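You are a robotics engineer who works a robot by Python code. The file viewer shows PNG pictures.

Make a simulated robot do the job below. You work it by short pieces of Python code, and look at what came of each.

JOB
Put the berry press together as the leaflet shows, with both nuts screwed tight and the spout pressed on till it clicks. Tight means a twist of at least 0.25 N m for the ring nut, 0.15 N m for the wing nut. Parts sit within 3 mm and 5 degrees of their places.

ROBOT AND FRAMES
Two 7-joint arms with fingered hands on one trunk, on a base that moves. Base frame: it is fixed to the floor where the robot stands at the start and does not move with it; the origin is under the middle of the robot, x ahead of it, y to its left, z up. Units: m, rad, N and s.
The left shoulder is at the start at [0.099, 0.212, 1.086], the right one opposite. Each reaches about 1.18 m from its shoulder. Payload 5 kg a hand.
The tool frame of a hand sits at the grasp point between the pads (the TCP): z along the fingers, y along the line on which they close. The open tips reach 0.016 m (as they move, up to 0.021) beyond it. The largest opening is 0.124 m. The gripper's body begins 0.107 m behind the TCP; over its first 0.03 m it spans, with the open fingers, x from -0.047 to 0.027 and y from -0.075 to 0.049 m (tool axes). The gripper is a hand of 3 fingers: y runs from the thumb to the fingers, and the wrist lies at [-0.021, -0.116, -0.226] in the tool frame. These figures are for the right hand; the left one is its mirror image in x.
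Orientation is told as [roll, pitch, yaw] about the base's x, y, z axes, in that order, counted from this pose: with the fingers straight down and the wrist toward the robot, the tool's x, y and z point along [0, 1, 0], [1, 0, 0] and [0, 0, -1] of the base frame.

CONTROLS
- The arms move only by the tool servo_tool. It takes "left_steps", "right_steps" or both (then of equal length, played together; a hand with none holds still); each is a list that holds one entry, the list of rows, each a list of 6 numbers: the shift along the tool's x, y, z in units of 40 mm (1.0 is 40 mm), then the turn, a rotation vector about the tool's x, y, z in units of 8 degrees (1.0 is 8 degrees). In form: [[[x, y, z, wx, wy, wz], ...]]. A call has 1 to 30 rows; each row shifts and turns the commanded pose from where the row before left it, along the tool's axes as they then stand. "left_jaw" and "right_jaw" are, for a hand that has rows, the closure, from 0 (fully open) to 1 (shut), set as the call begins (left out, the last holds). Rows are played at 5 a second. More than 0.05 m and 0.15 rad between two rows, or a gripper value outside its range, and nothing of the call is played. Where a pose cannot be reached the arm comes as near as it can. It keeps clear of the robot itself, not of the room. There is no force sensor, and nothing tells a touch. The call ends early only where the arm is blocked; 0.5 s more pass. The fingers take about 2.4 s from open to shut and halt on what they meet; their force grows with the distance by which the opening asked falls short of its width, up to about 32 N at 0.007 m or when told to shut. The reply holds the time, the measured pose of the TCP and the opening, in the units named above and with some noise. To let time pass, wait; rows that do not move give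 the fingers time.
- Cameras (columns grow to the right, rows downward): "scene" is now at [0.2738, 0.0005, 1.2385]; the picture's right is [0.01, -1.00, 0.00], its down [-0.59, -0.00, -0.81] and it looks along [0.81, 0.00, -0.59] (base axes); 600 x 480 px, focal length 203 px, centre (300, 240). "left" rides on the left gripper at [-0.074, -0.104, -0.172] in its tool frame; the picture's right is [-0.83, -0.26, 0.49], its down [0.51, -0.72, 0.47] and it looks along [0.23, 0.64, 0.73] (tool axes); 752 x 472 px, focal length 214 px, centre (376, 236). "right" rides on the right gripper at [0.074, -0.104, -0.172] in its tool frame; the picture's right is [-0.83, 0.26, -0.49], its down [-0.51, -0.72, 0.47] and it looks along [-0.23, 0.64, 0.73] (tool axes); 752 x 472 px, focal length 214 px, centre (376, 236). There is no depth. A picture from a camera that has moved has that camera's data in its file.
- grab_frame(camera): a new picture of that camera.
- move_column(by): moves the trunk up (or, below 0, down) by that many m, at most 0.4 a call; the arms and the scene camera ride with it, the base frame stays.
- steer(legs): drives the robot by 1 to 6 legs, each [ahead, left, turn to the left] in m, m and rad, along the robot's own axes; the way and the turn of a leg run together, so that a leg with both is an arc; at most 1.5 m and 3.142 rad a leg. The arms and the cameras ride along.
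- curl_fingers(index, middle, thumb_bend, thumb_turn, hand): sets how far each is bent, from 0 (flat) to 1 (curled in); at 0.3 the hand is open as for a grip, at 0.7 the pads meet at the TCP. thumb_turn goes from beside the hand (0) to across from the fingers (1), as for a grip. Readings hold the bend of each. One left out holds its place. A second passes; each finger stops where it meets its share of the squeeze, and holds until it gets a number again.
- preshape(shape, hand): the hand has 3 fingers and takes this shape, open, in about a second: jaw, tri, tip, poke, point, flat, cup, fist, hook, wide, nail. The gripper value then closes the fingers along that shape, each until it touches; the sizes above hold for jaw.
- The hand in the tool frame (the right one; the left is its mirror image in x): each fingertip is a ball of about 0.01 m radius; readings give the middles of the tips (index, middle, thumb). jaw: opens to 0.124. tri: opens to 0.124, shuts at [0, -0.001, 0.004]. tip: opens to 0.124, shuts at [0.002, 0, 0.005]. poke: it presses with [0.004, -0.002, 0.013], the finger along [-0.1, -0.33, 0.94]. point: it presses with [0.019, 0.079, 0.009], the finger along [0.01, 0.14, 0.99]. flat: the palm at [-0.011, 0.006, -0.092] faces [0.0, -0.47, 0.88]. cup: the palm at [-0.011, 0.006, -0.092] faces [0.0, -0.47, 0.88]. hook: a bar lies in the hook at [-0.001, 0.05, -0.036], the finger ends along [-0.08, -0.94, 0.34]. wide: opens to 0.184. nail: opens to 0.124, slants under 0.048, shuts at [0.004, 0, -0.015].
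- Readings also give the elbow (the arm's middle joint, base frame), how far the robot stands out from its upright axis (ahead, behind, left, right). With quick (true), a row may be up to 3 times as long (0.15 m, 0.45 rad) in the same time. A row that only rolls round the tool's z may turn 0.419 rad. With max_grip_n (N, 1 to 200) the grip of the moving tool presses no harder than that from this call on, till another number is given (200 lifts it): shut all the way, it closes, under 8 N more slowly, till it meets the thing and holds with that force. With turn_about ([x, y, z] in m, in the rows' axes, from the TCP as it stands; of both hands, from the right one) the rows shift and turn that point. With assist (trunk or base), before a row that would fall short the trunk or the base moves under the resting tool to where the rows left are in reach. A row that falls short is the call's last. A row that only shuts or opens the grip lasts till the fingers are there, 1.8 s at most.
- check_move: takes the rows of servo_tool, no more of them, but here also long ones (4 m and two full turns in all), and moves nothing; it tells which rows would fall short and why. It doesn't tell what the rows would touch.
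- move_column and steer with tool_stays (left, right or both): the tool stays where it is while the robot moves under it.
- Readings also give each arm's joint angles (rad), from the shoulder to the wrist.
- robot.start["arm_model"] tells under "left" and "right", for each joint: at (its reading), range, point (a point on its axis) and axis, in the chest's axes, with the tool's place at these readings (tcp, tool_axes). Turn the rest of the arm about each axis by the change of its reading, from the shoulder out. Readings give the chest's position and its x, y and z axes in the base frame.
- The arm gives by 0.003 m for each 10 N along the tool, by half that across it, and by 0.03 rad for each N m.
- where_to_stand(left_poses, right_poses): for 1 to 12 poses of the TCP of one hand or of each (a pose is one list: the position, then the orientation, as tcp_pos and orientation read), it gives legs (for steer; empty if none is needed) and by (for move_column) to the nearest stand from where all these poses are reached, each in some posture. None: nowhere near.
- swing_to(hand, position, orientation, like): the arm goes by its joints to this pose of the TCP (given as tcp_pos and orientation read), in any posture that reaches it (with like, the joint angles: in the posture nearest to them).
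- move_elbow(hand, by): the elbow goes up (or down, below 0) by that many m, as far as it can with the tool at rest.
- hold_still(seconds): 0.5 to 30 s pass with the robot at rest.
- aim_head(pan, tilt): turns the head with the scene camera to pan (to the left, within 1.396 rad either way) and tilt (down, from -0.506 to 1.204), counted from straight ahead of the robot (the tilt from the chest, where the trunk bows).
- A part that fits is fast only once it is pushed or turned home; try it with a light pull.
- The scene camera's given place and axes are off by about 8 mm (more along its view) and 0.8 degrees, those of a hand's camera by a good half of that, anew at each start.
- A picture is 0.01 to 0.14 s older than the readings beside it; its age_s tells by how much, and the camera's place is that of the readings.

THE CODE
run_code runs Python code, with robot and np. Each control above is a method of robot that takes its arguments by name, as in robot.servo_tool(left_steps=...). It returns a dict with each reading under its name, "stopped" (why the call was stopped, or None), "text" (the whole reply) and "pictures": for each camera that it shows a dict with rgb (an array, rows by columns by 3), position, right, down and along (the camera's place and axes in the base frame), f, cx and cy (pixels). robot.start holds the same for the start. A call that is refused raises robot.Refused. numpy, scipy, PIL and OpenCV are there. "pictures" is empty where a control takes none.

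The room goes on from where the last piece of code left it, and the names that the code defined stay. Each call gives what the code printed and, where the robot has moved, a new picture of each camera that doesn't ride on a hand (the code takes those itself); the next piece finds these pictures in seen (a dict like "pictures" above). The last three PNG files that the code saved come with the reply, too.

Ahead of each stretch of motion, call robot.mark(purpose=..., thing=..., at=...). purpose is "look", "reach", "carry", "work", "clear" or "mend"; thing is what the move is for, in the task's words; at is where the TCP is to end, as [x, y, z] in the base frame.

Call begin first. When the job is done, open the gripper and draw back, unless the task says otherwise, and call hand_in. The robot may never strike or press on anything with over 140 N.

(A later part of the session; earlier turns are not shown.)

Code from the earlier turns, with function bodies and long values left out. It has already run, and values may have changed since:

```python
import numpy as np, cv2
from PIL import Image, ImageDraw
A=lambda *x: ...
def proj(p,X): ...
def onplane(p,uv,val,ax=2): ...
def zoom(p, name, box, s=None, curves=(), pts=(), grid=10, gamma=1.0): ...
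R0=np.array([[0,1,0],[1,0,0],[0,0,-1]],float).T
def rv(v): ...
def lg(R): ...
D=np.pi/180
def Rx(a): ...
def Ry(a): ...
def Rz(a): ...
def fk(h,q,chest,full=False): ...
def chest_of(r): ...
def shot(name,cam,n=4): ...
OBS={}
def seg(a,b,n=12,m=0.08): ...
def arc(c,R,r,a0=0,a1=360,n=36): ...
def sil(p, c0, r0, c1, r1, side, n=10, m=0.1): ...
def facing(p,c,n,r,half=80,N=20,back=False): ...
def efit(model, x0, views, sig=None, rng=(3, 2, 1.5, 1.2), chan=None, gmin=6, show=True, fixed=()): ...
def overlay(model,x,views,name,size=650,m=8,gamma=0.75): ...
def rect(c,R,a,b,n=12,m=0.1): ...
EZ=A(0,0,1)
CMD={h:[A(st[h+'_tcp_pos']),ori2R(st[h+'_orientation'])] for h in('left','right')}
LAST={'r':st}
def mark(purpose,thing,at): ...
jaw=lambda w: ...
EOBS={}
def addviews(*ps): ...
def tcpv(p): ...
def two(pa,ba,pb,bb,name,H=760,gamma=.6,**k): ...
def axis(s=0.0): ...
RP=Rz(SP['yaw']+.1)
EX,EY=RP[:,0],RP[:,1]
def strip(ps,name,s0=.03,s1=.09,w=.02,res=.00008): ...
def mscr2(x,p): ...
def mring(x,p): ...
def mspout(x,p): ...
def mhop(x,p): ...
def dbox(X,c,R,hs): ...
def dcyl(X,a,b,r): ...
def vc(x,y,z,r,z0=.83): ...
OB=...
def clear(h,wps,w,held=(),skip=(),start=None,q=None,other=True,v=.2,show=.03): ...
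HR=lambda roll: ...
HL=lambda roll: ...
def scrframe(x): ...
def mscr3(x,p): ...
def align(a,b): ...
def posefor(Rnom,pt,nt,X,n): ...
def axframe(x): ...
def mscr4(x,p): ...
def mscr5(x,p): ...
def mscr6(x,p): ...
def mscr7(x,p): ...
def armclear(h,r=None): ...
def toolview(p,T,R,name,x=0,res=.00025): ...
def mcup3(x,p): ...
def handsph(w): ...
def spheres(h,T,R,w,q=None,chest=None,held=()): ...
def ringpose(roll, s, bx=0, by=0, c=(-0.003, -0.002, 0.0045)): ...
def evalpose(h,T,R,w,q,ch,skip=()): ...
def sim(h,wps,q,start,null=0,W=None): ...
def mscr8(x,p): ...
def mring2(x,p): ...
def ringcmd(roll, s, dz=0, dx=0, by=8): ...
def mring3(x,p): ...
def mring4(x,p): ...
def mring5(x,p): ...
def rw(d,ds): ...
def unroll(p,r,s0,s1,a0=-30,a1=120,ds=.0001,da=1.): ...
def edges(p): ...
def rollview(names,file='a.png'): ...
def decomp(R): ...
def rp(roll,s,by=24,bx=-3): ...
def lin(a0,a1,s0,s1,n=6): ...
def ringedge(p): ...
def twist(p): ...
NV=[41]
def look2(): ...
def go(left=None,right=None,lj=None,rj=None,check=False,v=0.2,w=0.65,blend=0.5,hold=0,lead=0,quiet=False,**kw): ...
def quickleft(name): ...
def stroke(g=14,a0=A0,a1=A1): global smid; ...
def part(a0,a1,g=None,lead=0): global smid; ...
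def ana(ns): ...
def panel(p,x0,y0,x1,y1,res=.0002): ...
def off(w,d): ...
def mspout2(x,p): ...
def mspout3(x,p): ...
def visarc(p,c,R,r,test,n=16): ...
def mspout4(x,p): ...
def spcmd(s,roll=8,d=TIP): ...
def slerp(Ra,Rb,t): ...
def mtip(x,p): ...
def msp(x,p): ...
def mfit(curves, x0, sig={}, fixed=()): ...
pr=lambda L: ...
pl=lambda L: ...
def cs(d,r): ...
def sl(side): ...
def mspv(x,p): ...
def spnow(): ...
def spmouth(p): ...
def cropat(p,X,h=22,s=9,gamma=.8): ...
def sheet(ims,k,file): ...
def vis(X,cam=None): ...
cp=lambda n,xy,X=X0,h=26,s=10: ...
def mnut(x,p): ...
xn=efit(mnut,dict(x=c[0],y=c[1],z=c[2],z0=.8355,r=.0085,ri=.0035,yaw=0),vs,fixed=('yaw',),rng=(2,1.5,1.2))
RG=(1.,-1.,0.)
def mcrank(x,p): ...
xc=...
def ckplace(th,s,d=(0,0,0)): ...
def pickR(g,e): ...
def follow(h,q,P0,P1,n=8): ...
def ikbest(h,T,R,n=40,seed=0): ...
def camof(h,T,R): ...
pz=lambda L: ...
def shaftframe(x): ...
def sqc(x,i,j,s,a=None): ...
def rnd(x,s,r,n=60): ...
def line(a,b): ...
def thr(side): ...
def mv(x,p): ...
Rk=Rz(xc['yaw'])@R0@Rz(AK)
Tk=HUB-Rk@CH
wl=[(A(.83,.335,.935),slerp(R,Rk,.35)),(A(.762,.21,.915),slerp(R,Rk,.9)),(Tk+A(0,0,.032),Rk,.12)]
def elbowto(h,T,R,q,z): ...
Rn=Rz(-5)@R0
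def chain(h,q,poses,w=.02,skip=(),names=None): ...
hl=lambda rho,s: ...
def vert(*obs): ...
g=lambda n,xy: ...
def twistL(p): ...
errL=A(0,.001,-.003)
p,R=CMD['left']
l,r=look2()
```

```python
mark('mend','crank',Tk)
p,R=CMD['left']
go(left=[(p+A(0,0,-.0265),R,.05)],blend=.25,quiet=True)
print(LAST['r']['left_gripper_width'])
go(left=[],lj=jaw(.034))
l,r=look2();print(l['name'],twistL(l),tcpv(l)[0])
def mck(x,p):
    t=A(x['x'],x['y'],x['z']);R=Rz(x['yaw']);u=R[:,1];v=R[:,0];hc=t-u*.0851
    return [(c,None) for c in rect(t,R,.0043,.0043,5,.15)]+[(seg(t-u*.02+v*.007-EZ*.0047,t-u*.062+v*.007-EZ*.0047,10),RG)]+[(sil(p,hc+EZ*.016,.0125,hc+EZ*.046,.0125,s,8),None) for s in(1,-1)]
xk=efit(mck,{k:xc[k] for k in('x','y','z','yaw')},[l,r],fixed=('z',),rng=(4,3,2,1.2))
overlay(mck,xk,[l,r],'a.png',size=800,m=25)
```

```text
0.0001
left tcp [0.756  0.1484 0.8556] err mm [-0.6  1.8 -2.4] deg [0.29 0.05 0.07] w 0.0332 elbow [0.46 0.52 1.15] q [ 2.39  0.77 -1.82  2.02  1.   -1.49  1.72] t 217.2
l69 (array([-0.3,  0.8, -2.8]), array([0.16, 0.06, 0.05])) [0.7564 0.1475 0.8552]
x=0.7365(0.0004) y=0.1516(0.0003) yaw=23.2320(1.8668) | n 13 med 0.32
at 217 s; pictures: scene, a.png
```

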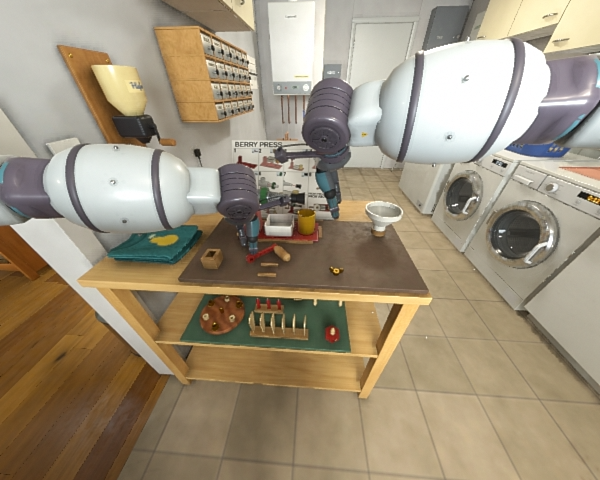

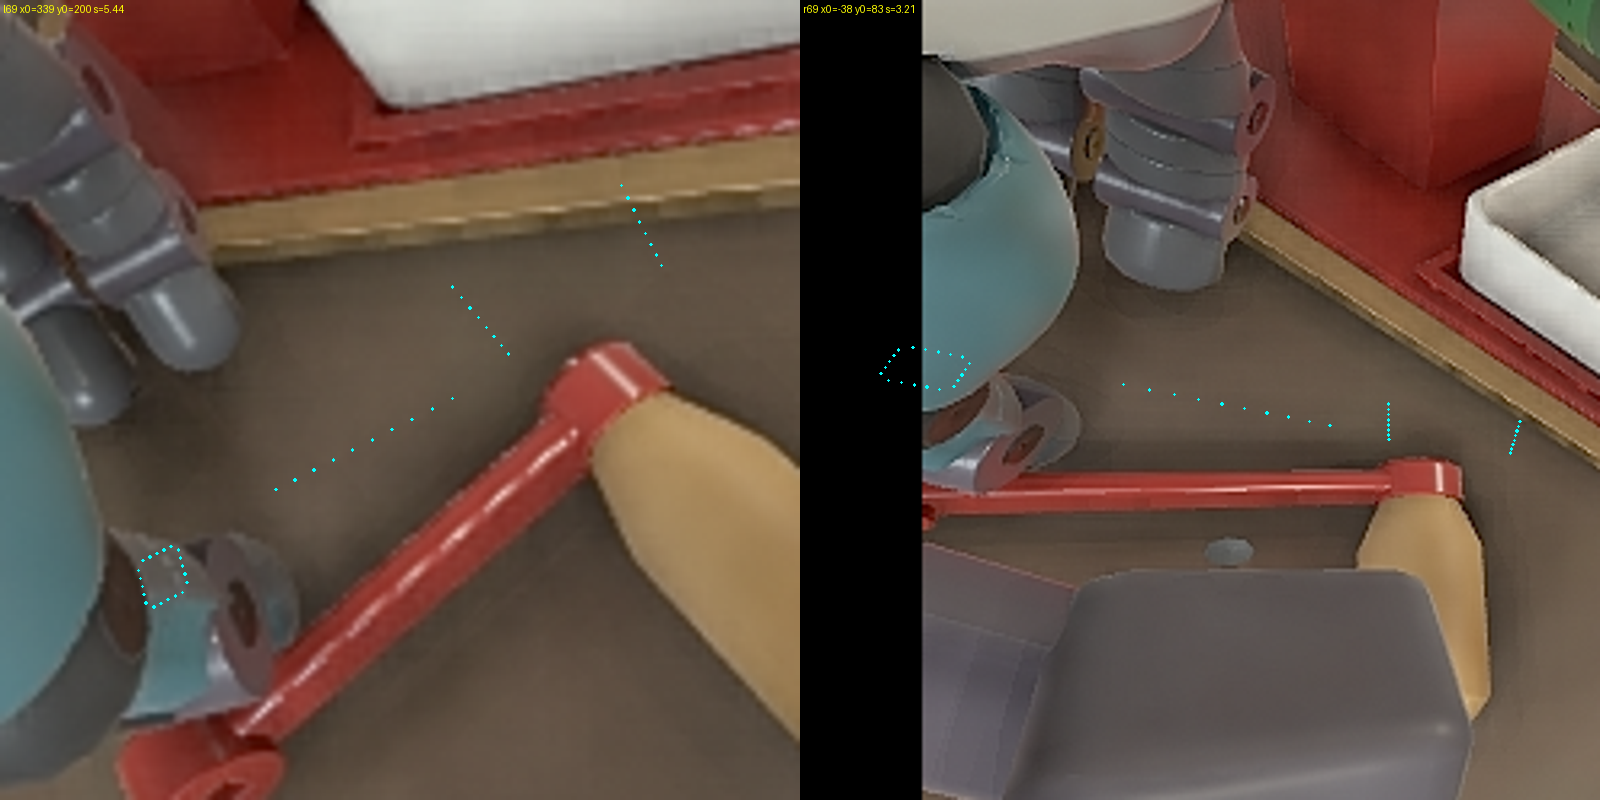

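```python
s69=shot('s69','scene');addviews(s69)
zoom(l69,'a.png',(320,220,560,420),gamma=.7,grid=20)
zoom(s69,'b.png',(220,215,320,290),gamma=.7,grid=10)
zoom(r69,'c.png',(0,120,260,340),gamma=.7,grid=20)
```

```text
scene [ 10.    2.2 -14.8  -9.8  -1.7   3.3] +- [0.6 0.5 0.4 0.7 0.8 0.4]
left [ 2.  -3.4  2.8 -6.9 -3.4  1.1] +- [0.1 0.1 0.2 0.2 0.2 0.2]
right [-1.2  0.   6.4 -1.4 -3.4 -1.6] +- [0.1 0.1 0.1 0.2 0.2 0.2]
s69 31 0.06 82 0.15 [-0.  -0.1 -0.  -0.   0.1 -0. ]
{'x': np.float64(0.8629), 'y': np.float64(0.0662), 'yaw': np.float64(-3.3886), 'zt': np.float64(0.8436), 'mz': np.float64(0.8348), 'cz': np.float64(0.9412)}
a.png box (320, 220, 560, 420) scale 5.833
b.png box (220, 215, 320, 290) scale 14.0
c.png box (0, 120, 260, 340) scale 5.385
at 217 s; pictures: a.png, b.png, c.png
```

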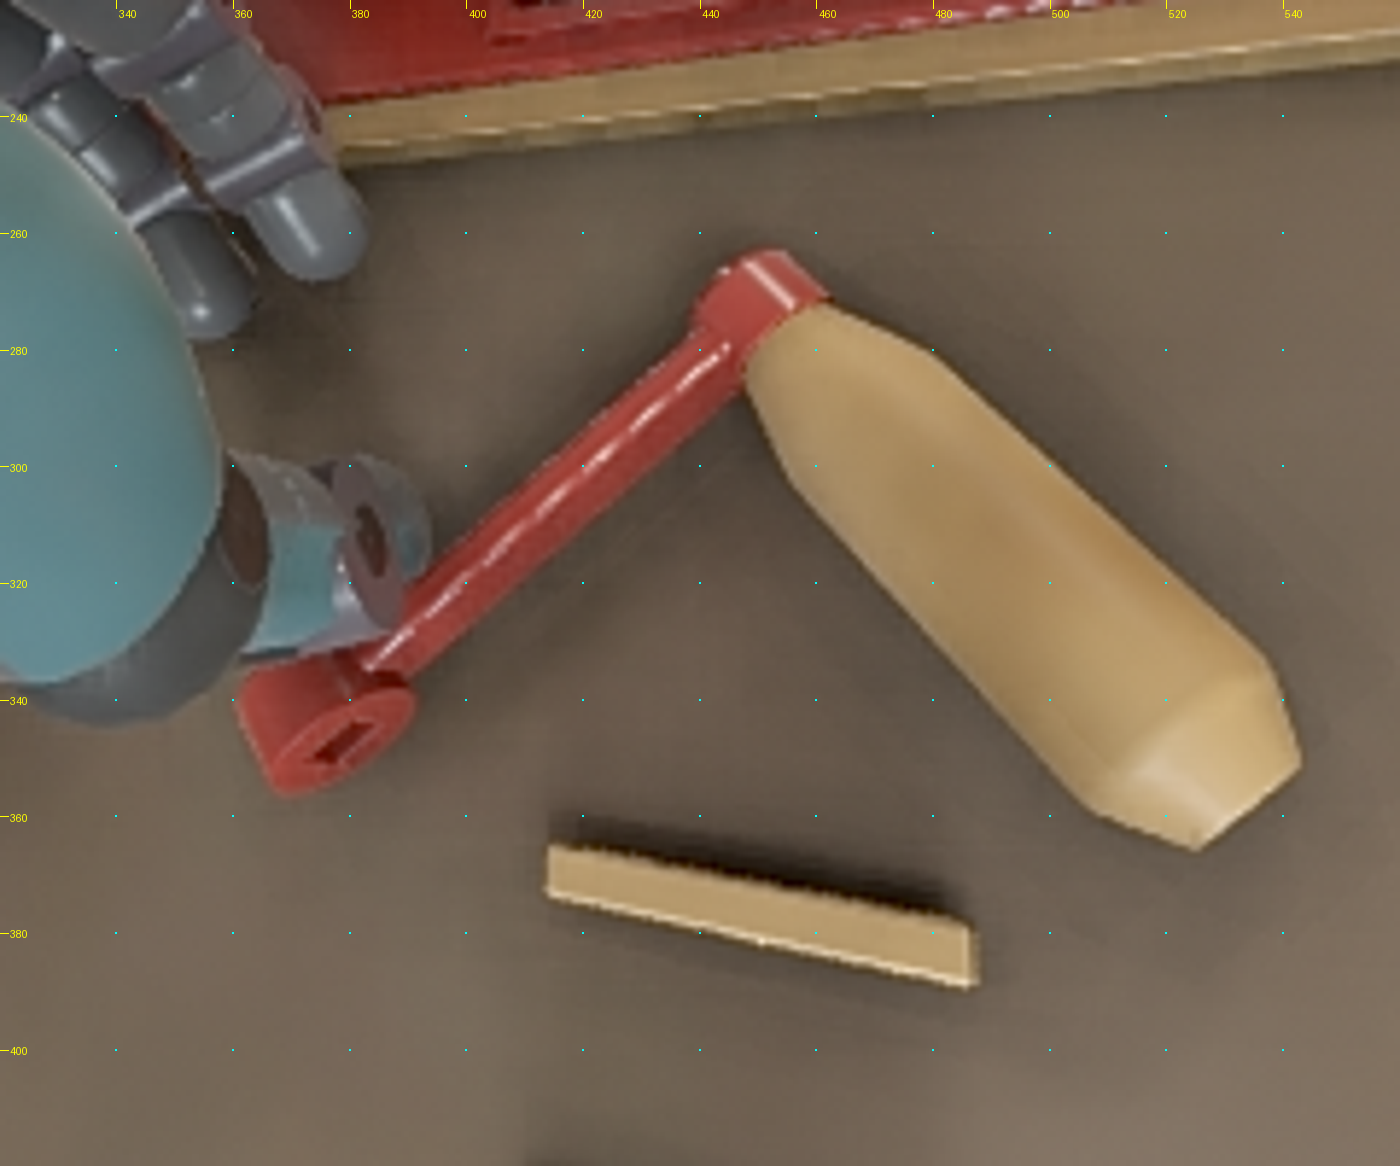

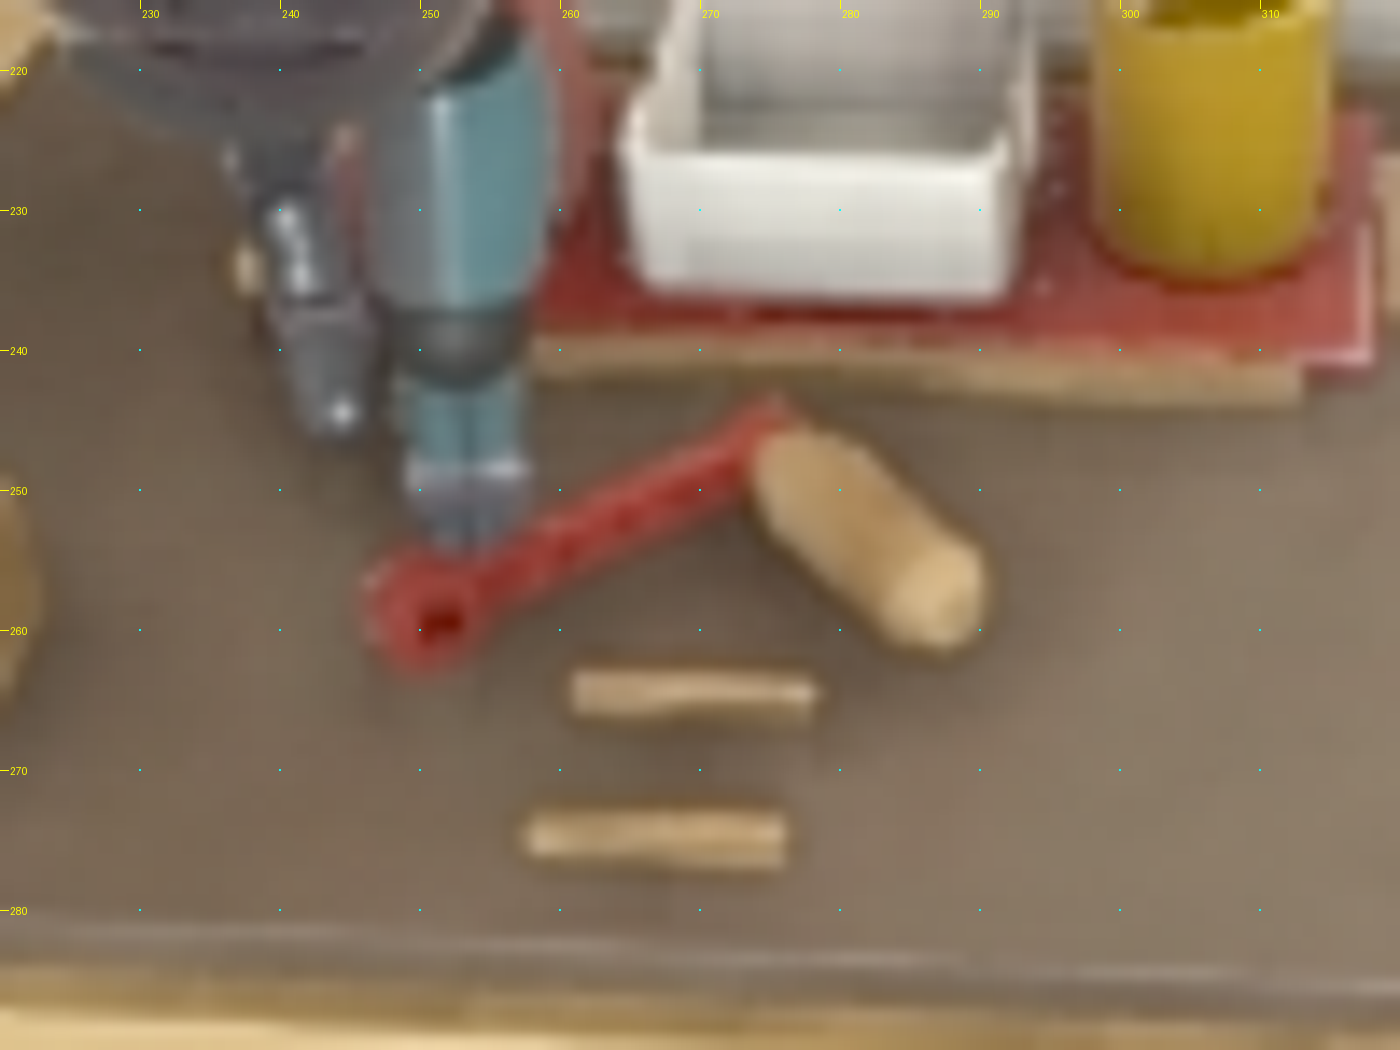

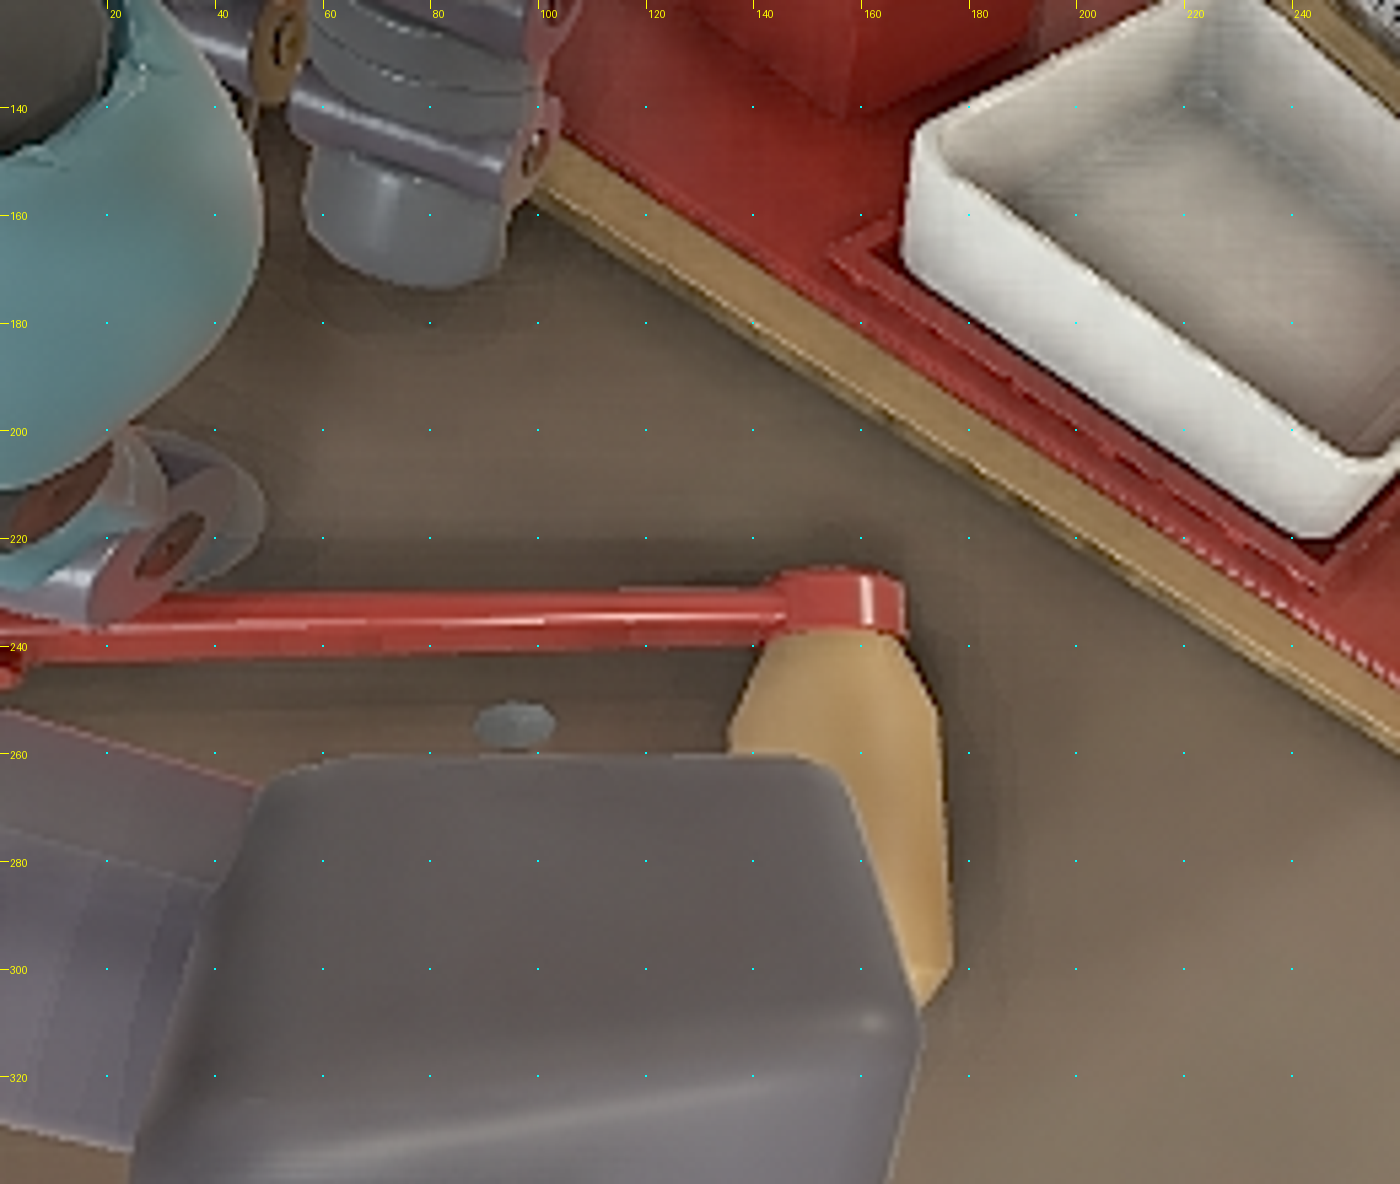

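```python
h0=onplane(l69,(378.8,347.4),.848);h1=onplane(l69,(533.4,358),.8485);print(h0,h1,np.linalg.norm(h1-h0))
def ckframe(x):
    # origin: centre of the hub's outer face; y handle->hub; z along the handle
    R=Rz(x['yaw'])@Ry(x['ry'])@Rx(x['rx'])@np.stack([EZ,A(1,0,0),A(0,1,0)],1)
    return A(x['x'],x['y'],x['z']),R
p2=lambda L:A(L)/5.833+[320,220]
p3=lambda L:A(L)/5.385+[0,120]
def hsil(k):
    def fn(x,p):
        o,R=ckframe(x);a=o-R[:,1]*.0851
        return sil(p,a+R[:,2]*.012,.0125,a+R[:,2]*.055,.0125,k,4,-.3)
    return fn
def ccirc(y,z,r):
    def fn(x,p):
        o,R=ckframe(x);g=lambda v:x[v] if isinstance(v,str) else v
        return arc(o+R@A(0,y,g(z)),R,g(r),0,360,60)
    return fn
x0=dict(x=h0[0],y=h0[1],z=.848,yaw=127.,rx=0.,ry=0.,he=.063,re=.008)
up=1 if proj(l69,hsil(1)(x0,l69))[:,1].mean()<proj(l69,hsil(-1)(x0,l69))[:,1].mean() else -1
rt=1 if proj(r69,hsil(1)(x0,r69))[:,0].mean()>proj(r69,hsil(-1)(x0,r69))[:,0].mean() else -1
C=[(l69,hsil(up),p2([(960,375),(1100,503),(1240,635)])),(l69,hsil(-up),p2([(810,505),(940,645),(1070,790)])),
(l69,ccirc(0,0,.0119),p2([(275,775),(295,738),(340,703),(395,688),(415,708),(395,742),(345,780),(300,796)])),
(l69,ccirc(0,-.0118,.0119),p2([(240,700),(250,677)])),
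(l69,ccirc(-.0851,'he','re'),p2([(1200,850),(1255,812),(1300,765)])),
(r69,hsil(rt),p3([(940,730),(946,850),(951,950)])),
(r69,ccirc(-.0851,-.0015,.009),p3([(790,632),(840,630),(890,634)]))]
xk=mfit(C,x0,sig={'z':.0005,'rx':1,'ry':1,'he':.002,'re':.001})
def mv(x,p): return [fn(x,p) for q,fn,_ in C]+rect(*ckframe(x),.0043,.0043,4,.1)
overlay(mv,xk,[l69,r69,s69],'a.png',size=700,m=8)
o,Rc=ckframe(xk);print(o,Rc)
```

```text
[0.7024 0.1374 0.848 ] [0.7041 0.0295 0.8485] 0.10792798329376933
x=0.7026(0.0001) y=0.1366(0.0001) z=0.8482(0.0003) yaw=128.1701(0.1787) rx=1.8609(0.5623) ry=0.0711(0.5200) he=0.0656(0.0003) re=0.0081(0.0009) rms 0.29
[0.7026 0.1366 0.8482] [[ 0.0248 -0.618  -0.7858]
 [ 0.021   0.7862 -0.6176]
 [ 0.9995 -0.0012  0.0325]]
at 217 s; pictures: a.png
```

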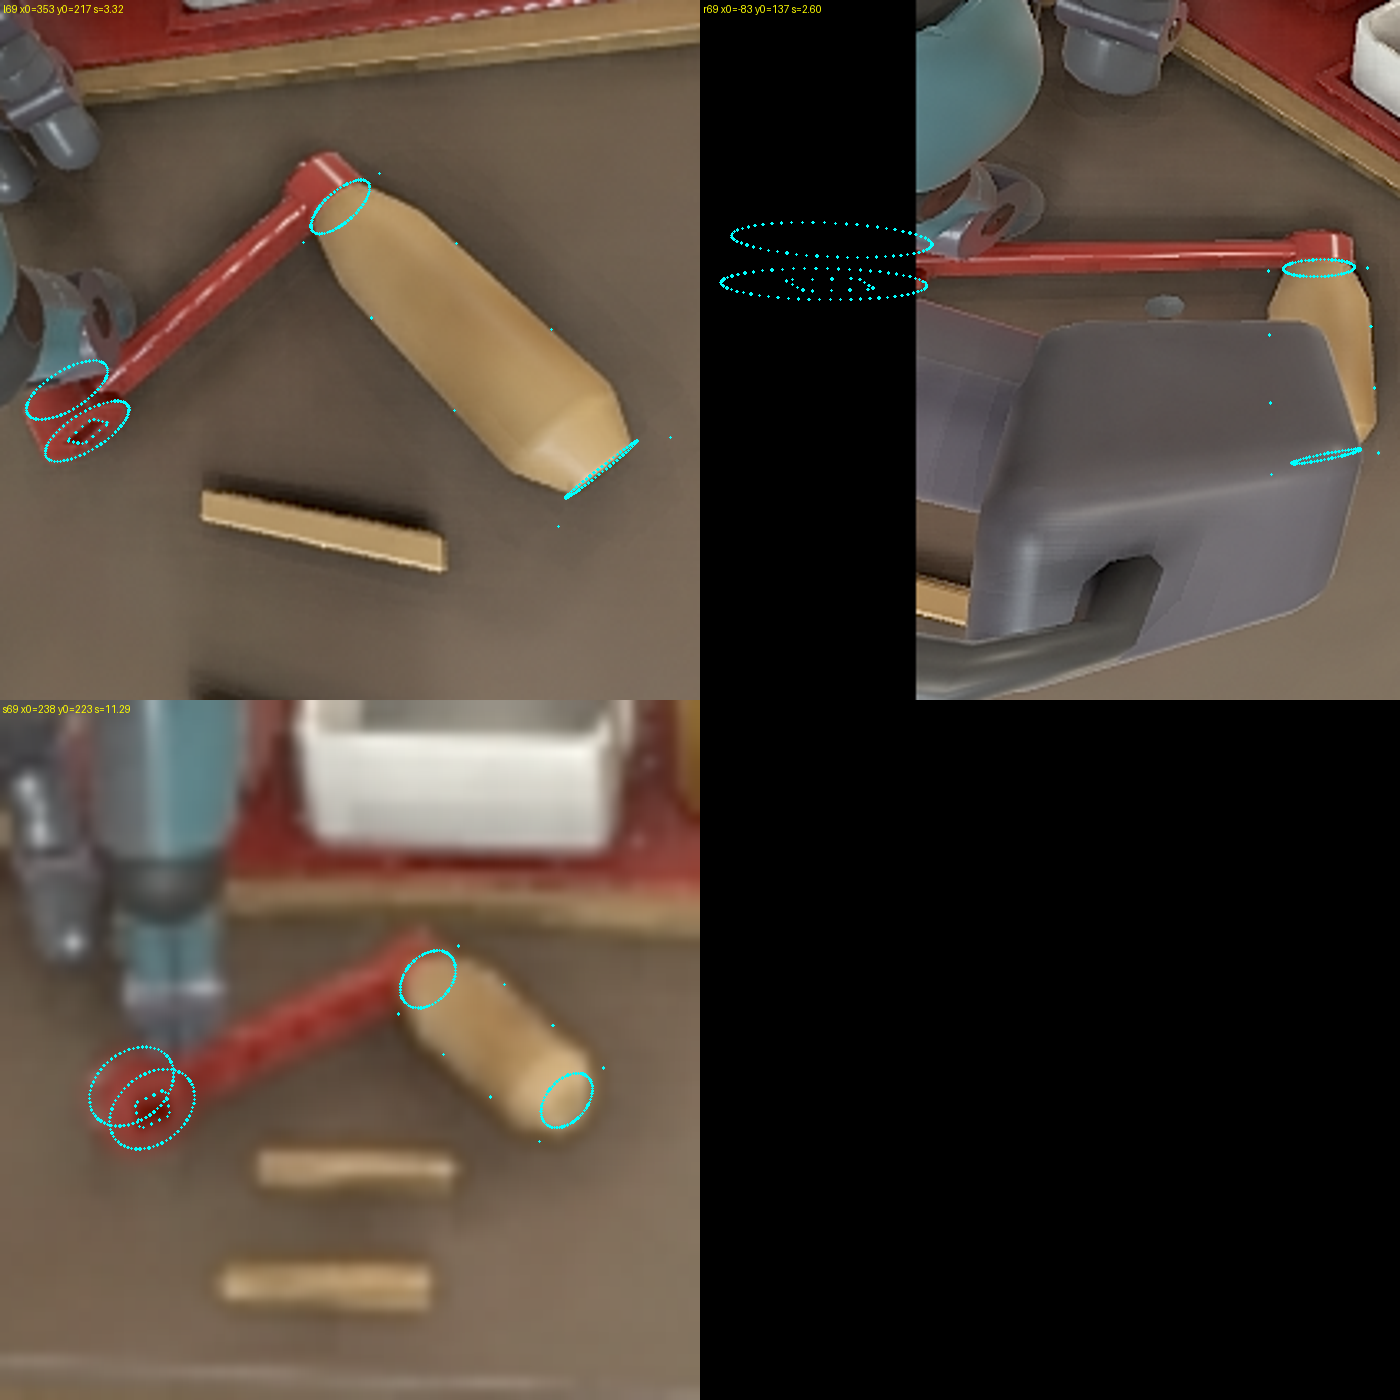

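```python
qR=A(LAST['r']['right_joint angles']);qL=A(LAST['r']['left_joint angles']);ch=chest_of(LAST['r'])
OB.pop('handle',None)
CO,CR=ckframe({**xk,'rx':0.,'ry':0.});CO[2]=.8482
OB['crank']=lambda X:min(dcyl(X,CO-CR[:,1]*.0851-CR[:,2]*.012,CO-CR[:,1]*.0851+CR[:,2]*.066,.0125),dcyl(X,CO-CR[:,2]*.012,CO,.012),dbox(X,CO-CR[:,1]*.043-CR[:,2]*.006,CR,A(.007,.043,.003)))
OB['rails']=lambda X:dbox(X,A(.667,.085,.84),RP,A(.024,.026,.008))
Rh=np.stack([CR[:,2],CR[:,1],-CR[:,0]],1);print(np.linalg.det(Rh))
GZ=.034
Th=CO-CR[:,1]*.0851+CR[:,2]*GZ-Rh@A(-.0035,0,.0035)
def ckpl(th,s,d=(0,0,0)):
    # s: place of the hub's outer face
    u=rv(-EY*th*D)@EZ;return axis(s)+RP@A(d),np.stack([np.cross(-u,EY),-u,EY],1)
def viack(th,s):
    c,R=ckpl(th,s);Q=R@CR.T;return c+Q@(Th-CO),Q@Rh
def hold(th,pit,s=.063+GZ,tl=0):
    R=RP@Ry(-pit)@R0@Ry(-tl);return axis(s)+rv(-EY*th*D)@EZ*.0851-R@A(-.0035,0,.0035),R
print(Th)
q=chain('right',qR,[CMD['right'],(Th+A(0,0,.04),Rh),(Th,Rh),(A(.74,.17,.93),Rz(60)@R0),viack(90,.10),viack(90,.063),hold(45,20),hold(90,40),hold(140,45),hold(160,35),hold(180,30)],w=.03,skip=('crank',),names=['hover','pick','mid','pre','on','h45','h90','h140','h160','h180'])
p,R=CMD['left']
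NUT=A(xn['x'],xn['y'],.8515)
wl=[(p+A(0,0,.035),R,.12),(A(.675,.06,.905),slerp(R,Rn,.6)),(NUT+A(0,0,.032),Rn,.16)]
q=clear('left',wl,.034,show=.06)
```

```text
1.0000000000000002
[0.7257 0.0466 0.8517]
   hover [ 1.78  0.16 -0.74  1.33 -1.57  1.92 -2.98] 0.063 elbow-table 14 index-rails 31 index-table 40 middle-table 40 [ 0.54 -0.26  0.92]
   pick [ 1.75  0.18 -0.8   1.32 -1.57  1.86 -2.98] 0.065 index-table -0 middle-table -0 thumb-table 1 index-rails 2 [ 0.54 -0.27  0.9 ]
   mid [ 2.18  0.38 -1.41  1.7  -1.75  1.11 -2.84] 0.0 middle-barrel 56 index-block 56 palm-throat 59 middle-column 66 [ 0.56 -0.35  1.09]
   pre [ 2.35 -0.06 -1.51  1.35 -2.08  1.58 -1.7 ] 0.0 middle-shaft 50 middle-barrel 65 index-shaft 73 index-barrel 91 [ 0.57 -0.15  1.16]
   on [ 2.35  0.02 -1.51  1.44 -2.08  1.58 -1.69] 0.0 middle-barrel 32 middle-shaft 33 index-shaft 47 index-barrel 57 [ 0.57 -0.19  1.16]
   h45 [ 2.44  0.04 -1.59  1.55 -2.33  1.57 -1.57] 0.0 middle-barrel 54 middle-shaft 63 middle-throat 64 index-shaft 69 [ 0.57 -0.19  1.2 ]
   h90 [ 2.41  0.01 -1.8   1.75 -2.71  1.68 -1.28] 0.0 middle-barrel 46 middle-shaft 53 index-shaft 60 index-barrel 64 [ 0.57 -0.18  1.18]
   h140 [ 2.35 -0.03 -1.93  1.68 -2.84  1.65 -1.18] 0.0 middle-shaft 29 middle-barrel 30 thumb-table 39 thumb-block 41 [ 0.57 -0.17  1.14]
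   h160 [ 2.33  0.   -1.87  1.59 -2.7   1.52 -1.27] 0.0 middle-shaft 1 middle-barrel 25 thumb-table 28 index-shaft 28 [ 0.57 -0.18  1.14]
   h180 [ 2.32  0.   -1.84  1.5  -2.62  1.42 -1.35] 0.0 middle-shaft -4 palm-barrel 12 palm-shaft 19 index-shaft 21 [ 0.58 -0.18  1.13]
thumb-crank -1@0; middle-other thumb 6@37; index-table 6@0; middle-table 6@0; thumb-table 7@0; palm-other thumb 7@32; index-other thumb 8@32; cam-other cam 19@11; wrist-other cam 19@13; wrist-other wrist 19@30; arm-other cam 20@39; middle-crank 24@24; index-crank 26@21; thumb-rails 32@0; index-column 33@0; middle-column 35@0; index-tray 35@0; wrist-other arm 36@39; arm-other wrist 37@39; index-barrel 37@5; middle-rails 39@21; palm-barrel 40@4; index-throat 41@5; index-ring 41@7; palm-ring 42@4; middle-barrel 43@6; index-rails 44@19; palm-throat 44@4; palm-column 46@0; middle-throat 50@6; palm-other cam 52@18; cam-other wrist 54@15; index-scr 56@8; palm-scr 57@4; middle-tray 58@10; middle-ring 58@11 | ik 0.000 [ 2.41  0.4  -1.73  2.08  1.05 -1.44  1.66] elbow [0.54 0.37 1.17]
at 217 s; pictures: none, as the robot has not moved
```

```python
def hp(dy):
    R=Rz(dy)@Rh;return CO-CR[:,1]*.0851+CR[:,2]*GZ-R@A(-.0035,0,.0035),R
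for dy in(0,-20,-35):
    print('dy',dy)
    for q in ikbest('right',*hp(dy),30):
        q,er,txt=evalpose('right',*hp(dy),.05,q,ch,skip=('crank','rails'));print('  ',np.round(q,2),np.round(fk('right',q,ch,True)[2][3],2))
print('left')
for q in ikbest('left',*hp(0),20): print('  ',np.round(q,2),np.round(fk('left',q,ch,True)[2][3],2))
```

```text
dy 0
   [ 2.44  0.4  -1.95  1.45 -0.65  1.18  1.66] [ 0.54 -0.37  1.18]
   [ 1.78  0.31 -0.92  1.45  1.71 -1.77 -1.15] [ 0.53 -0.33  0.92]
   [ 1.74  0.28 -0.85  1.45 -1.49  1.82  2.  ] [ 0.53 -0.32  0.9 ]
dy -20
   [ 2.39  0.5  -1.87  1.58 -0.83  0.99  2.06] [ 0.53 -0.41  1.16]
   [ 1.58  0.23 -0.62  1.58  1.39 -1.82 -0.84] [ 0.5  -0.3   0.84]
   [ 1.95  0.49 -1.23  1.58 -1.31  1.36  2.28] [ 0.53 -0.41  0.99]
dy -35
   [ 2.31  0.57 -1.74  1.68 -1.1   0.92  2.45] [ 0.52 -0.44  1.13]
   [ 1.47  0.14 -0.46  1.67  1.15 -1.88 -0.67] [ 0.47 -0.26  0.79]
   [ 2.73  0.38 -2.35  1.67  2.78 -0.61 -1.17] [ 0.51 -0.36  1.29]
left
   [ 2.48  0.26 -2.01  1.46  2.02 -1.89 -2.95] [0.56 0.3  1.2 ]
   [ 2.4   0.29 -1.89  1.46 -1.21  1.97  0.23] [0.56 0.32 1.17]
at 217 s; pictures: none, as the robot has not moved
```

```python
RGP=.052
G0=CO-CR[:,1]*RGP-CR[:,2]*.006
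Ra=np.stack([np.cross(-CR[:,2],-EZ),-CR[:,2],-EZ],1)
Ta=A(G0[0],G0[1],.8525)-Ra@A(.001,0,0)
print(G0,Ta,np.degrees(np.arctan2(Ra[1,1],Ra[0,1])))
p,R=CMD['left'];pr_,Rr_=CMD['right']
wr=[(A(.775,-.21,1.03),Rr_)]
wl=[(p+A(.003,0,.03),R,.1),(Ta+A(0,0,.034),Ra,.12)]
sv=CMD['right'];svq=LAST['r']['right_joint angles']
q_=clear('right',wr,.058,show=.05)
CMD['right']=list(wr[-1]);LAST['r']['right_joint angles']=q_
q=clear('left',wl+[(Ta,Ra)],.034,show=.025)
Qt=Rz(-93);G1=G0+A(0,.045,0)
Tb=G1+Qt@(Ta-G0);Rb=Qt@Ra
wt=[(Ta+A(0,0,.016),Ra,.06),(Tb+A(0,0,.016),Rb),(Tb,Rb,.05)]
q=clear('left',wt,.006,start=(Ta,Ra),q=q,skip=('crank',),show=.03)
wn=[(Tb+A(0,0,.04),Rb,.12),(A(.675,.03,.905),slerp(Rb,Rn,.7)),(NUT+A(0,0,.032),Rn,.16)]
q=clear('left',wn,.03,start=(Tb,Rb),q=q,skip=('crank',),show=.05)
CMD['right']=sv;LAST['r']['right_joint angles']=svq
```

```text
[0.7395 0.0995 0.8482] [0.7401 0.0987 0.8525] 38.1701097043913
cam-other wrist 38@0 | ik 0.000 [ 2.64  0.82 -1.77  1.92 -1.93  1.52 -2.09] elbow [ 0.42 -0.54  1.23]
thumb-crank -1@0; index-table 1@39; middle-table 1@39; thumb-table 2@39; index-crank 14@38; thumb-rails 14@39; middle-crank 14@35 | ik 0.000 [ 2.38  0.62 -1.8   1.99  1.07 -1.69  2.03] elbow [0.5  0.46 1.15]
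index-table 1@0; middle-table 1@0; thumb-table 2@0; thumb-rails 23@0 | ik 0.000 [ 2.35  0.96 -1.78  1.91  1.64 -0.81 -0.03] elbow [0.4  0.58 1.13]
index-table 1@0; middle-table 1@0; thumb-table 2@0; middle-tray 31@0; thumb-rails 36@15; thumb-block 38@0; index-rails 44@0; palm-ring 45@5; middle-rails 46@21; palm-barrel 49@5; middle-ring 50@7 | ik 0.000 [ 2.45  0.39 -1.77  2.08  1.07 -1.4   1.69] elbow [0.54 0.36 1.19]
at 217 s; pictures: none, as the robot has not moved
```

```python
mark('mend','crank',Ta)
p,R=CMD['left']
wl=[(p+A(.004,0,.03),R,.06),(Ta+A(0,0,.034),Ra,.08)]
go(left=wl,right=wr)
l,r=look2();print(l['name'],twistL(l))
def mck2(x,p):
    o,R=ckframe(x);a=o-R[:,1]*.0851
    return [(sil(p,a+R[:,2]*.016,.0125,a+R[:,2]*.052,.0125,k,10),None) for k in(1,-1)]+[(arc(o,R,.0119,0,360,24),RG)]
xk2=efit(mck2,{**xk,'rx':0.,'ry':0.},[l,r],fixed=('he','re','z','rx','ry'))
overlay(mck2,xk2,[l,r],'a.png',size=800,m=25)
```

```text
left tcp [0.7407 0.0982 0.8839] err mm [ 0.6 -0.4 -2.6] deg [-0.05  0.03 -0.36] w 0.0334 elbow [0.5  0.46 1.17] q [ 2.42  0.62 -1.78  1.98  1.12 -1.7   2.  ] t 219.5
right tcp [ 0.7739 -0.2087  1.0286] err mm [-1.1  1.3 -1.4] deg [-0.15 -0.29 -0.01] w 0.058 elbow [ 0.42 -0.53  1.23] q [ 2.64  0.82 -1.76  1.92 -1.94  1.52 -2.09] t 219.5
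l70 (array([ 1.5, -0. , -2.6]), array([-0.02, -0.13, -0.35]))
x=0.7015(0.0012) y=0.1366(0.0010) yaw=128.6870(0.4265) | n 32 med 0.37
at 220 s; pictures: scene, a.png
```

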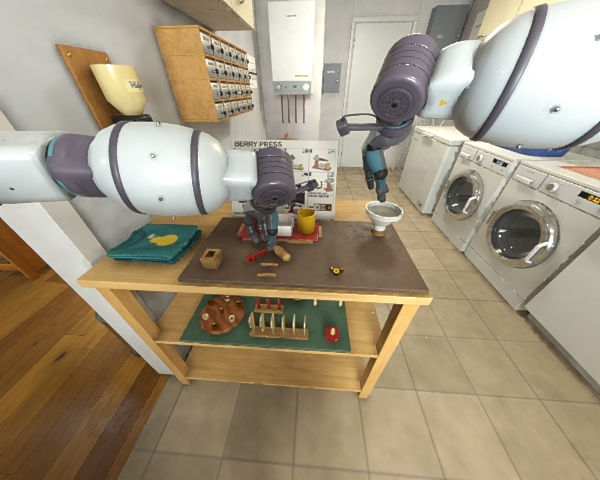

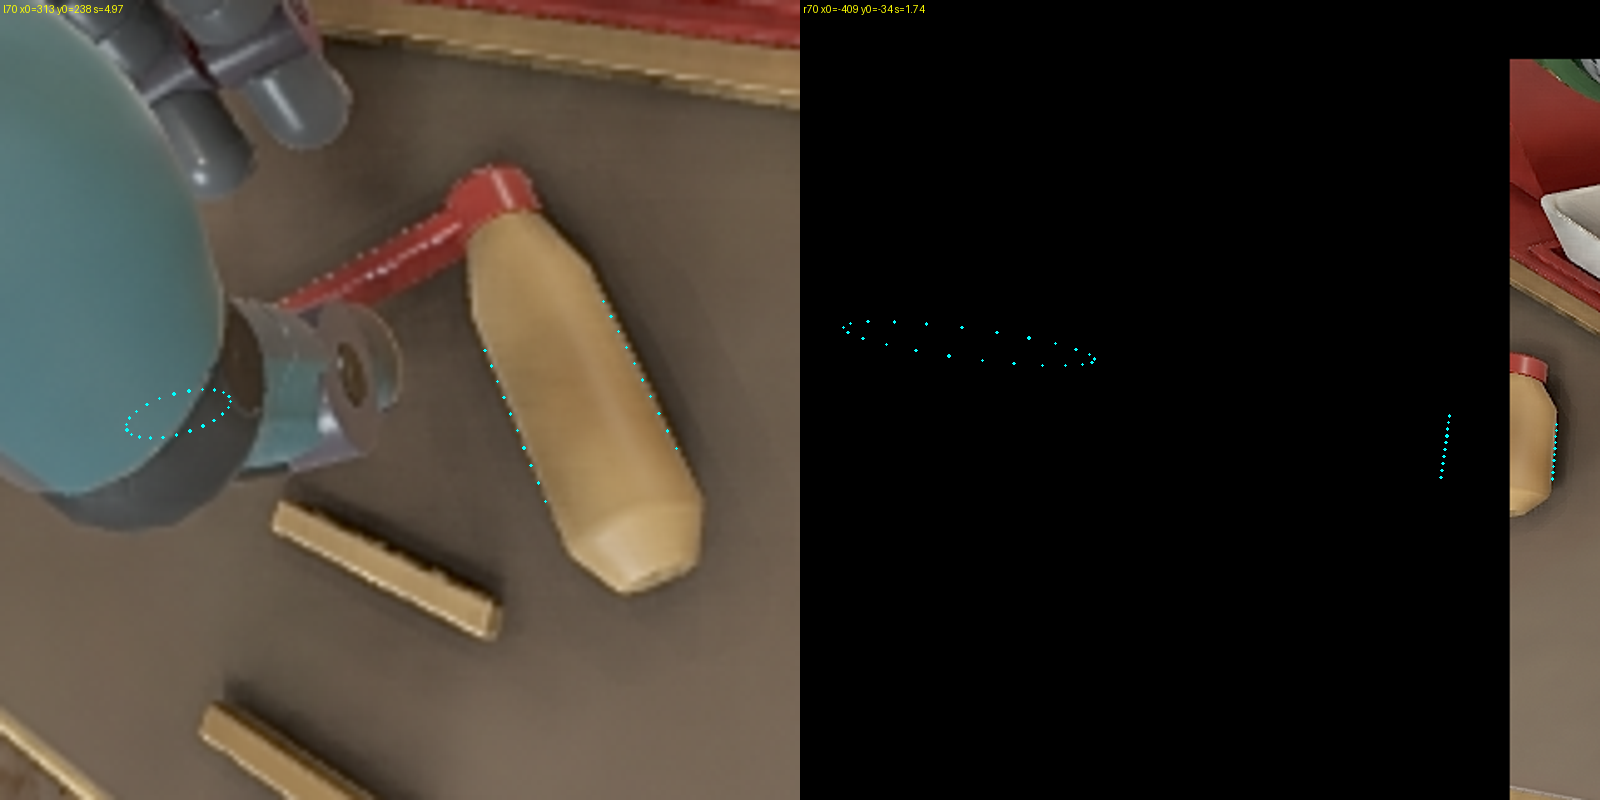

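```python
errL=A(.001,0,-.0018)
go(left=[(Ta-errL,Ra,.06)],lj=jaw(.024),blend=.3,quiet=True)
go(left=[],lj=1,max_grip_n=15,hold=2)
print(LAST['r']['left_fingertips'])
l,r=look2();print(l['name'],twistL(l),tcpv(l)[0])
zoom(l,'a.png',(330,220,490,380),gamma=.7,grid=20,s=6)
```

```text
left tcp [0.7397 0.0995 0.8531] err mm [ 0.6  0.8 -1.2] deg [-0.14 -0.07  0.18] w 0.0 elbow [0.5  0.46 1.15] q [ 2.38  0.62 -1.8   1.99  1.07 -1.69  2.03] t 221.9
[[-0.0078, 0.0092, 0.0058], [0.0165, 0.0078, 0.0055], [-0.0001, -0.0146, 0.0048]]
l71 (array([-0.3,  0.5, -1.6]), array([-0.06,  0.01,  0.17])) [0.7389 0.0992 0.8527]
a.png box (330, 220, 490, 380) scale 6
at 222 s; pictures: scene, a.png
```

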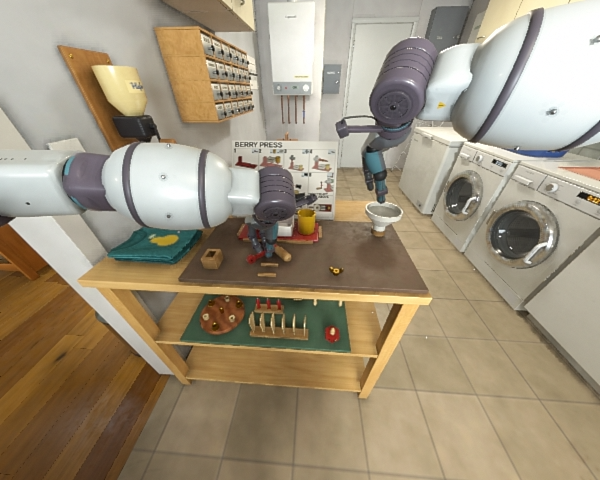

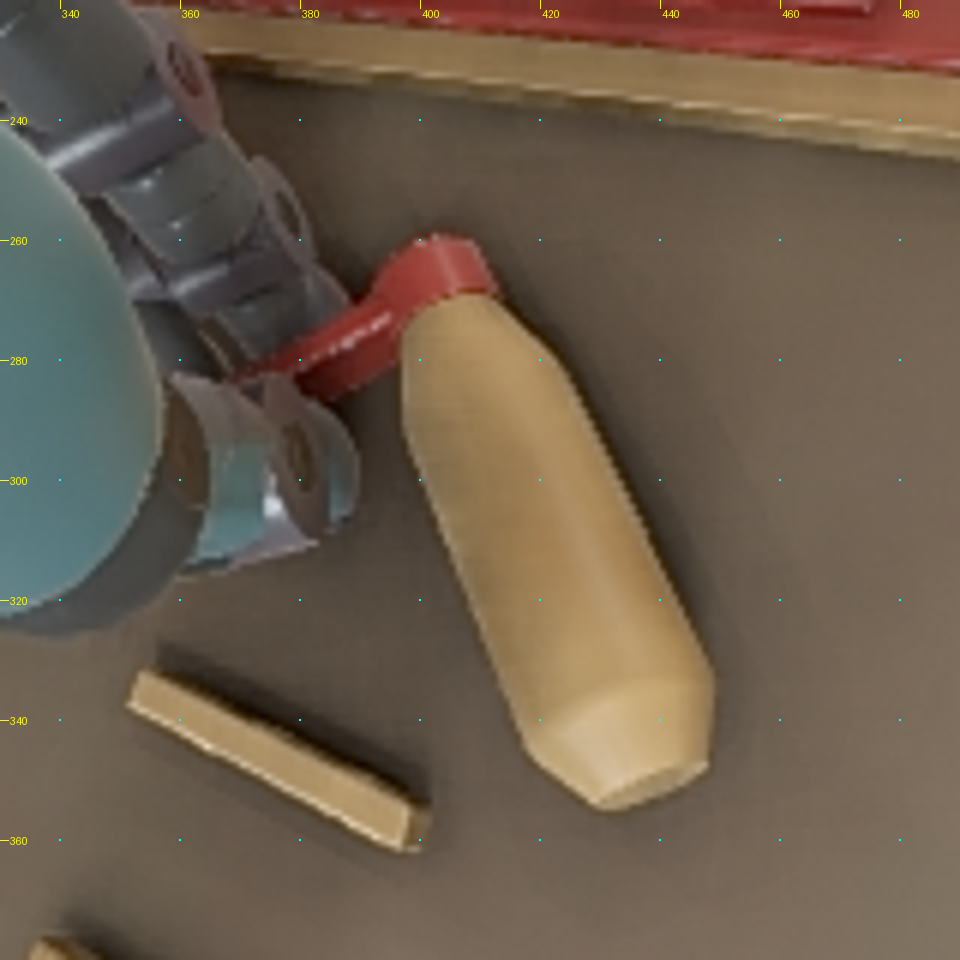

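```python
p,R=CMD['left']
go(left=[(p+A(0,0,.015),R,.05)],blend=.25,quiet=True)
print(LAST['r']['left_fingertips'])
l=shot('l72','left');NV[0]=73
two(l71,(330,220,490,380),l,(330,220,490,380),'a.png',grid=20)
```

```text
[[-0.0092, 0.0074, 0.005], [0.0158, 0.0091, 0.0046], [0.0002, -0.0136, 0.0045]]
a.png box (330, 220, 490, 380) scale 4.75
a.png box (330, 220, 490, 380) scale 4.75
at 223 s; pictures: scene, a.png
```

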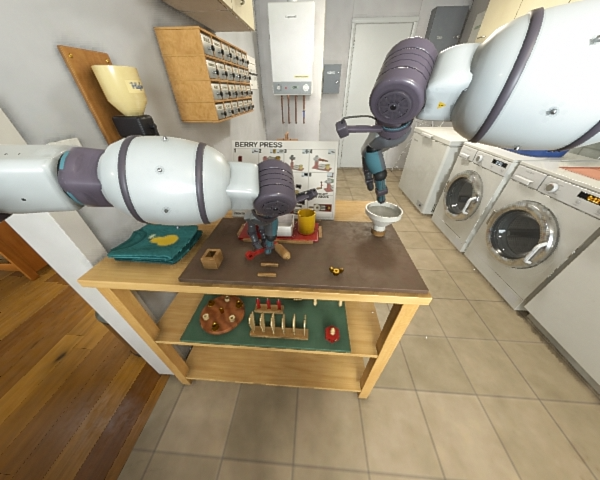

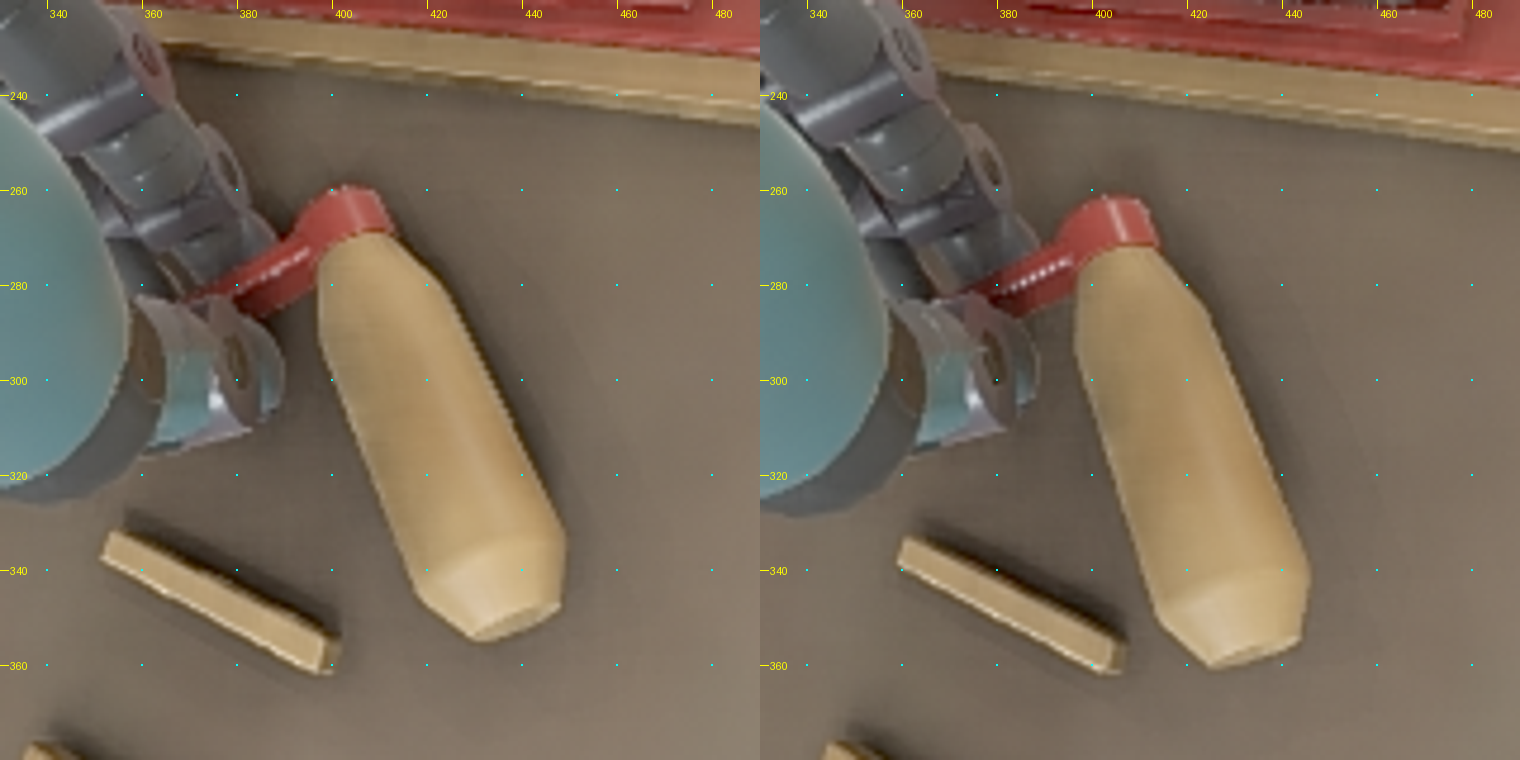

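```python
mark('mend','crank',Tb)
Qt=Rz(-90);Tb=G1+Qt@(Ta-G0);Rb=Qt@Ra
p,R=CMD['left']
go(left=[(Tb+A(0,0,.019),Rb),(Tb+A(0,0,.0022),Rb,.04)],blend=.35,quiet=True)
print(LAST['r']['left_fingertips'])
go(left=[],lj=jaw(.028))
l,r=look2();print(l['name'],twistL(l),tcpv(l)[0])
o1=G1+Qt@(CO-G0)
x0={**xk,'x':o1[0],'y':o1[1],'z':.8482,'yaw':128.2-90-3,'rx':0.,'ry':0.}
def mck3(x,p):
    o,R=ckframe(x);a=o-R[:,1]*.0851
    return [(sil(p,a+R[:,2]*.016,.0125,a+R[:,2]*.052,.0125,k,10),None) for k in(1,-1)]+[(facing(p,a+R[:,2]*.0656,R[:,2],.0081,70,10,back=True),None),(facing(p,a-R[:,2]*.0105,R[:,2],.009,50,8),RG)]
xk3=efit(mck3,x0,[l],fixed=('he','re','z','rx','ry'),rng=(6,4,2,1.2))
overlay(mck3,xk3,[l],'a.png',size=900,m=35)
```

```text
[[-0.0092, 0.0074, 0.005], [0.0158, 0.0091, 0.0046], [0.0001, -0.013, 0.0047]]
left tcp [0.7373 0.146  0.8536] err mm [-1.4  2.1 -1.1] deg [0.07 0.37 0.29] w 0.0311 elbow [0.4  0.58 1.13] q [ 2.35  0.96 -1.78  1.92  1.58 -0.82  0.07] t 228.1
l73 (array([-1.4,  0.9, -2.3]), array([0.13, 0.36, 0.2 ])) [0.7373 0.1448 0.8524]
x=0.7752(0.0002) y=0.1810(0.0006) yaw=36.0694(0.3784) | n 36 med 0.19
at 228 s; pictures: scene, a.png
```

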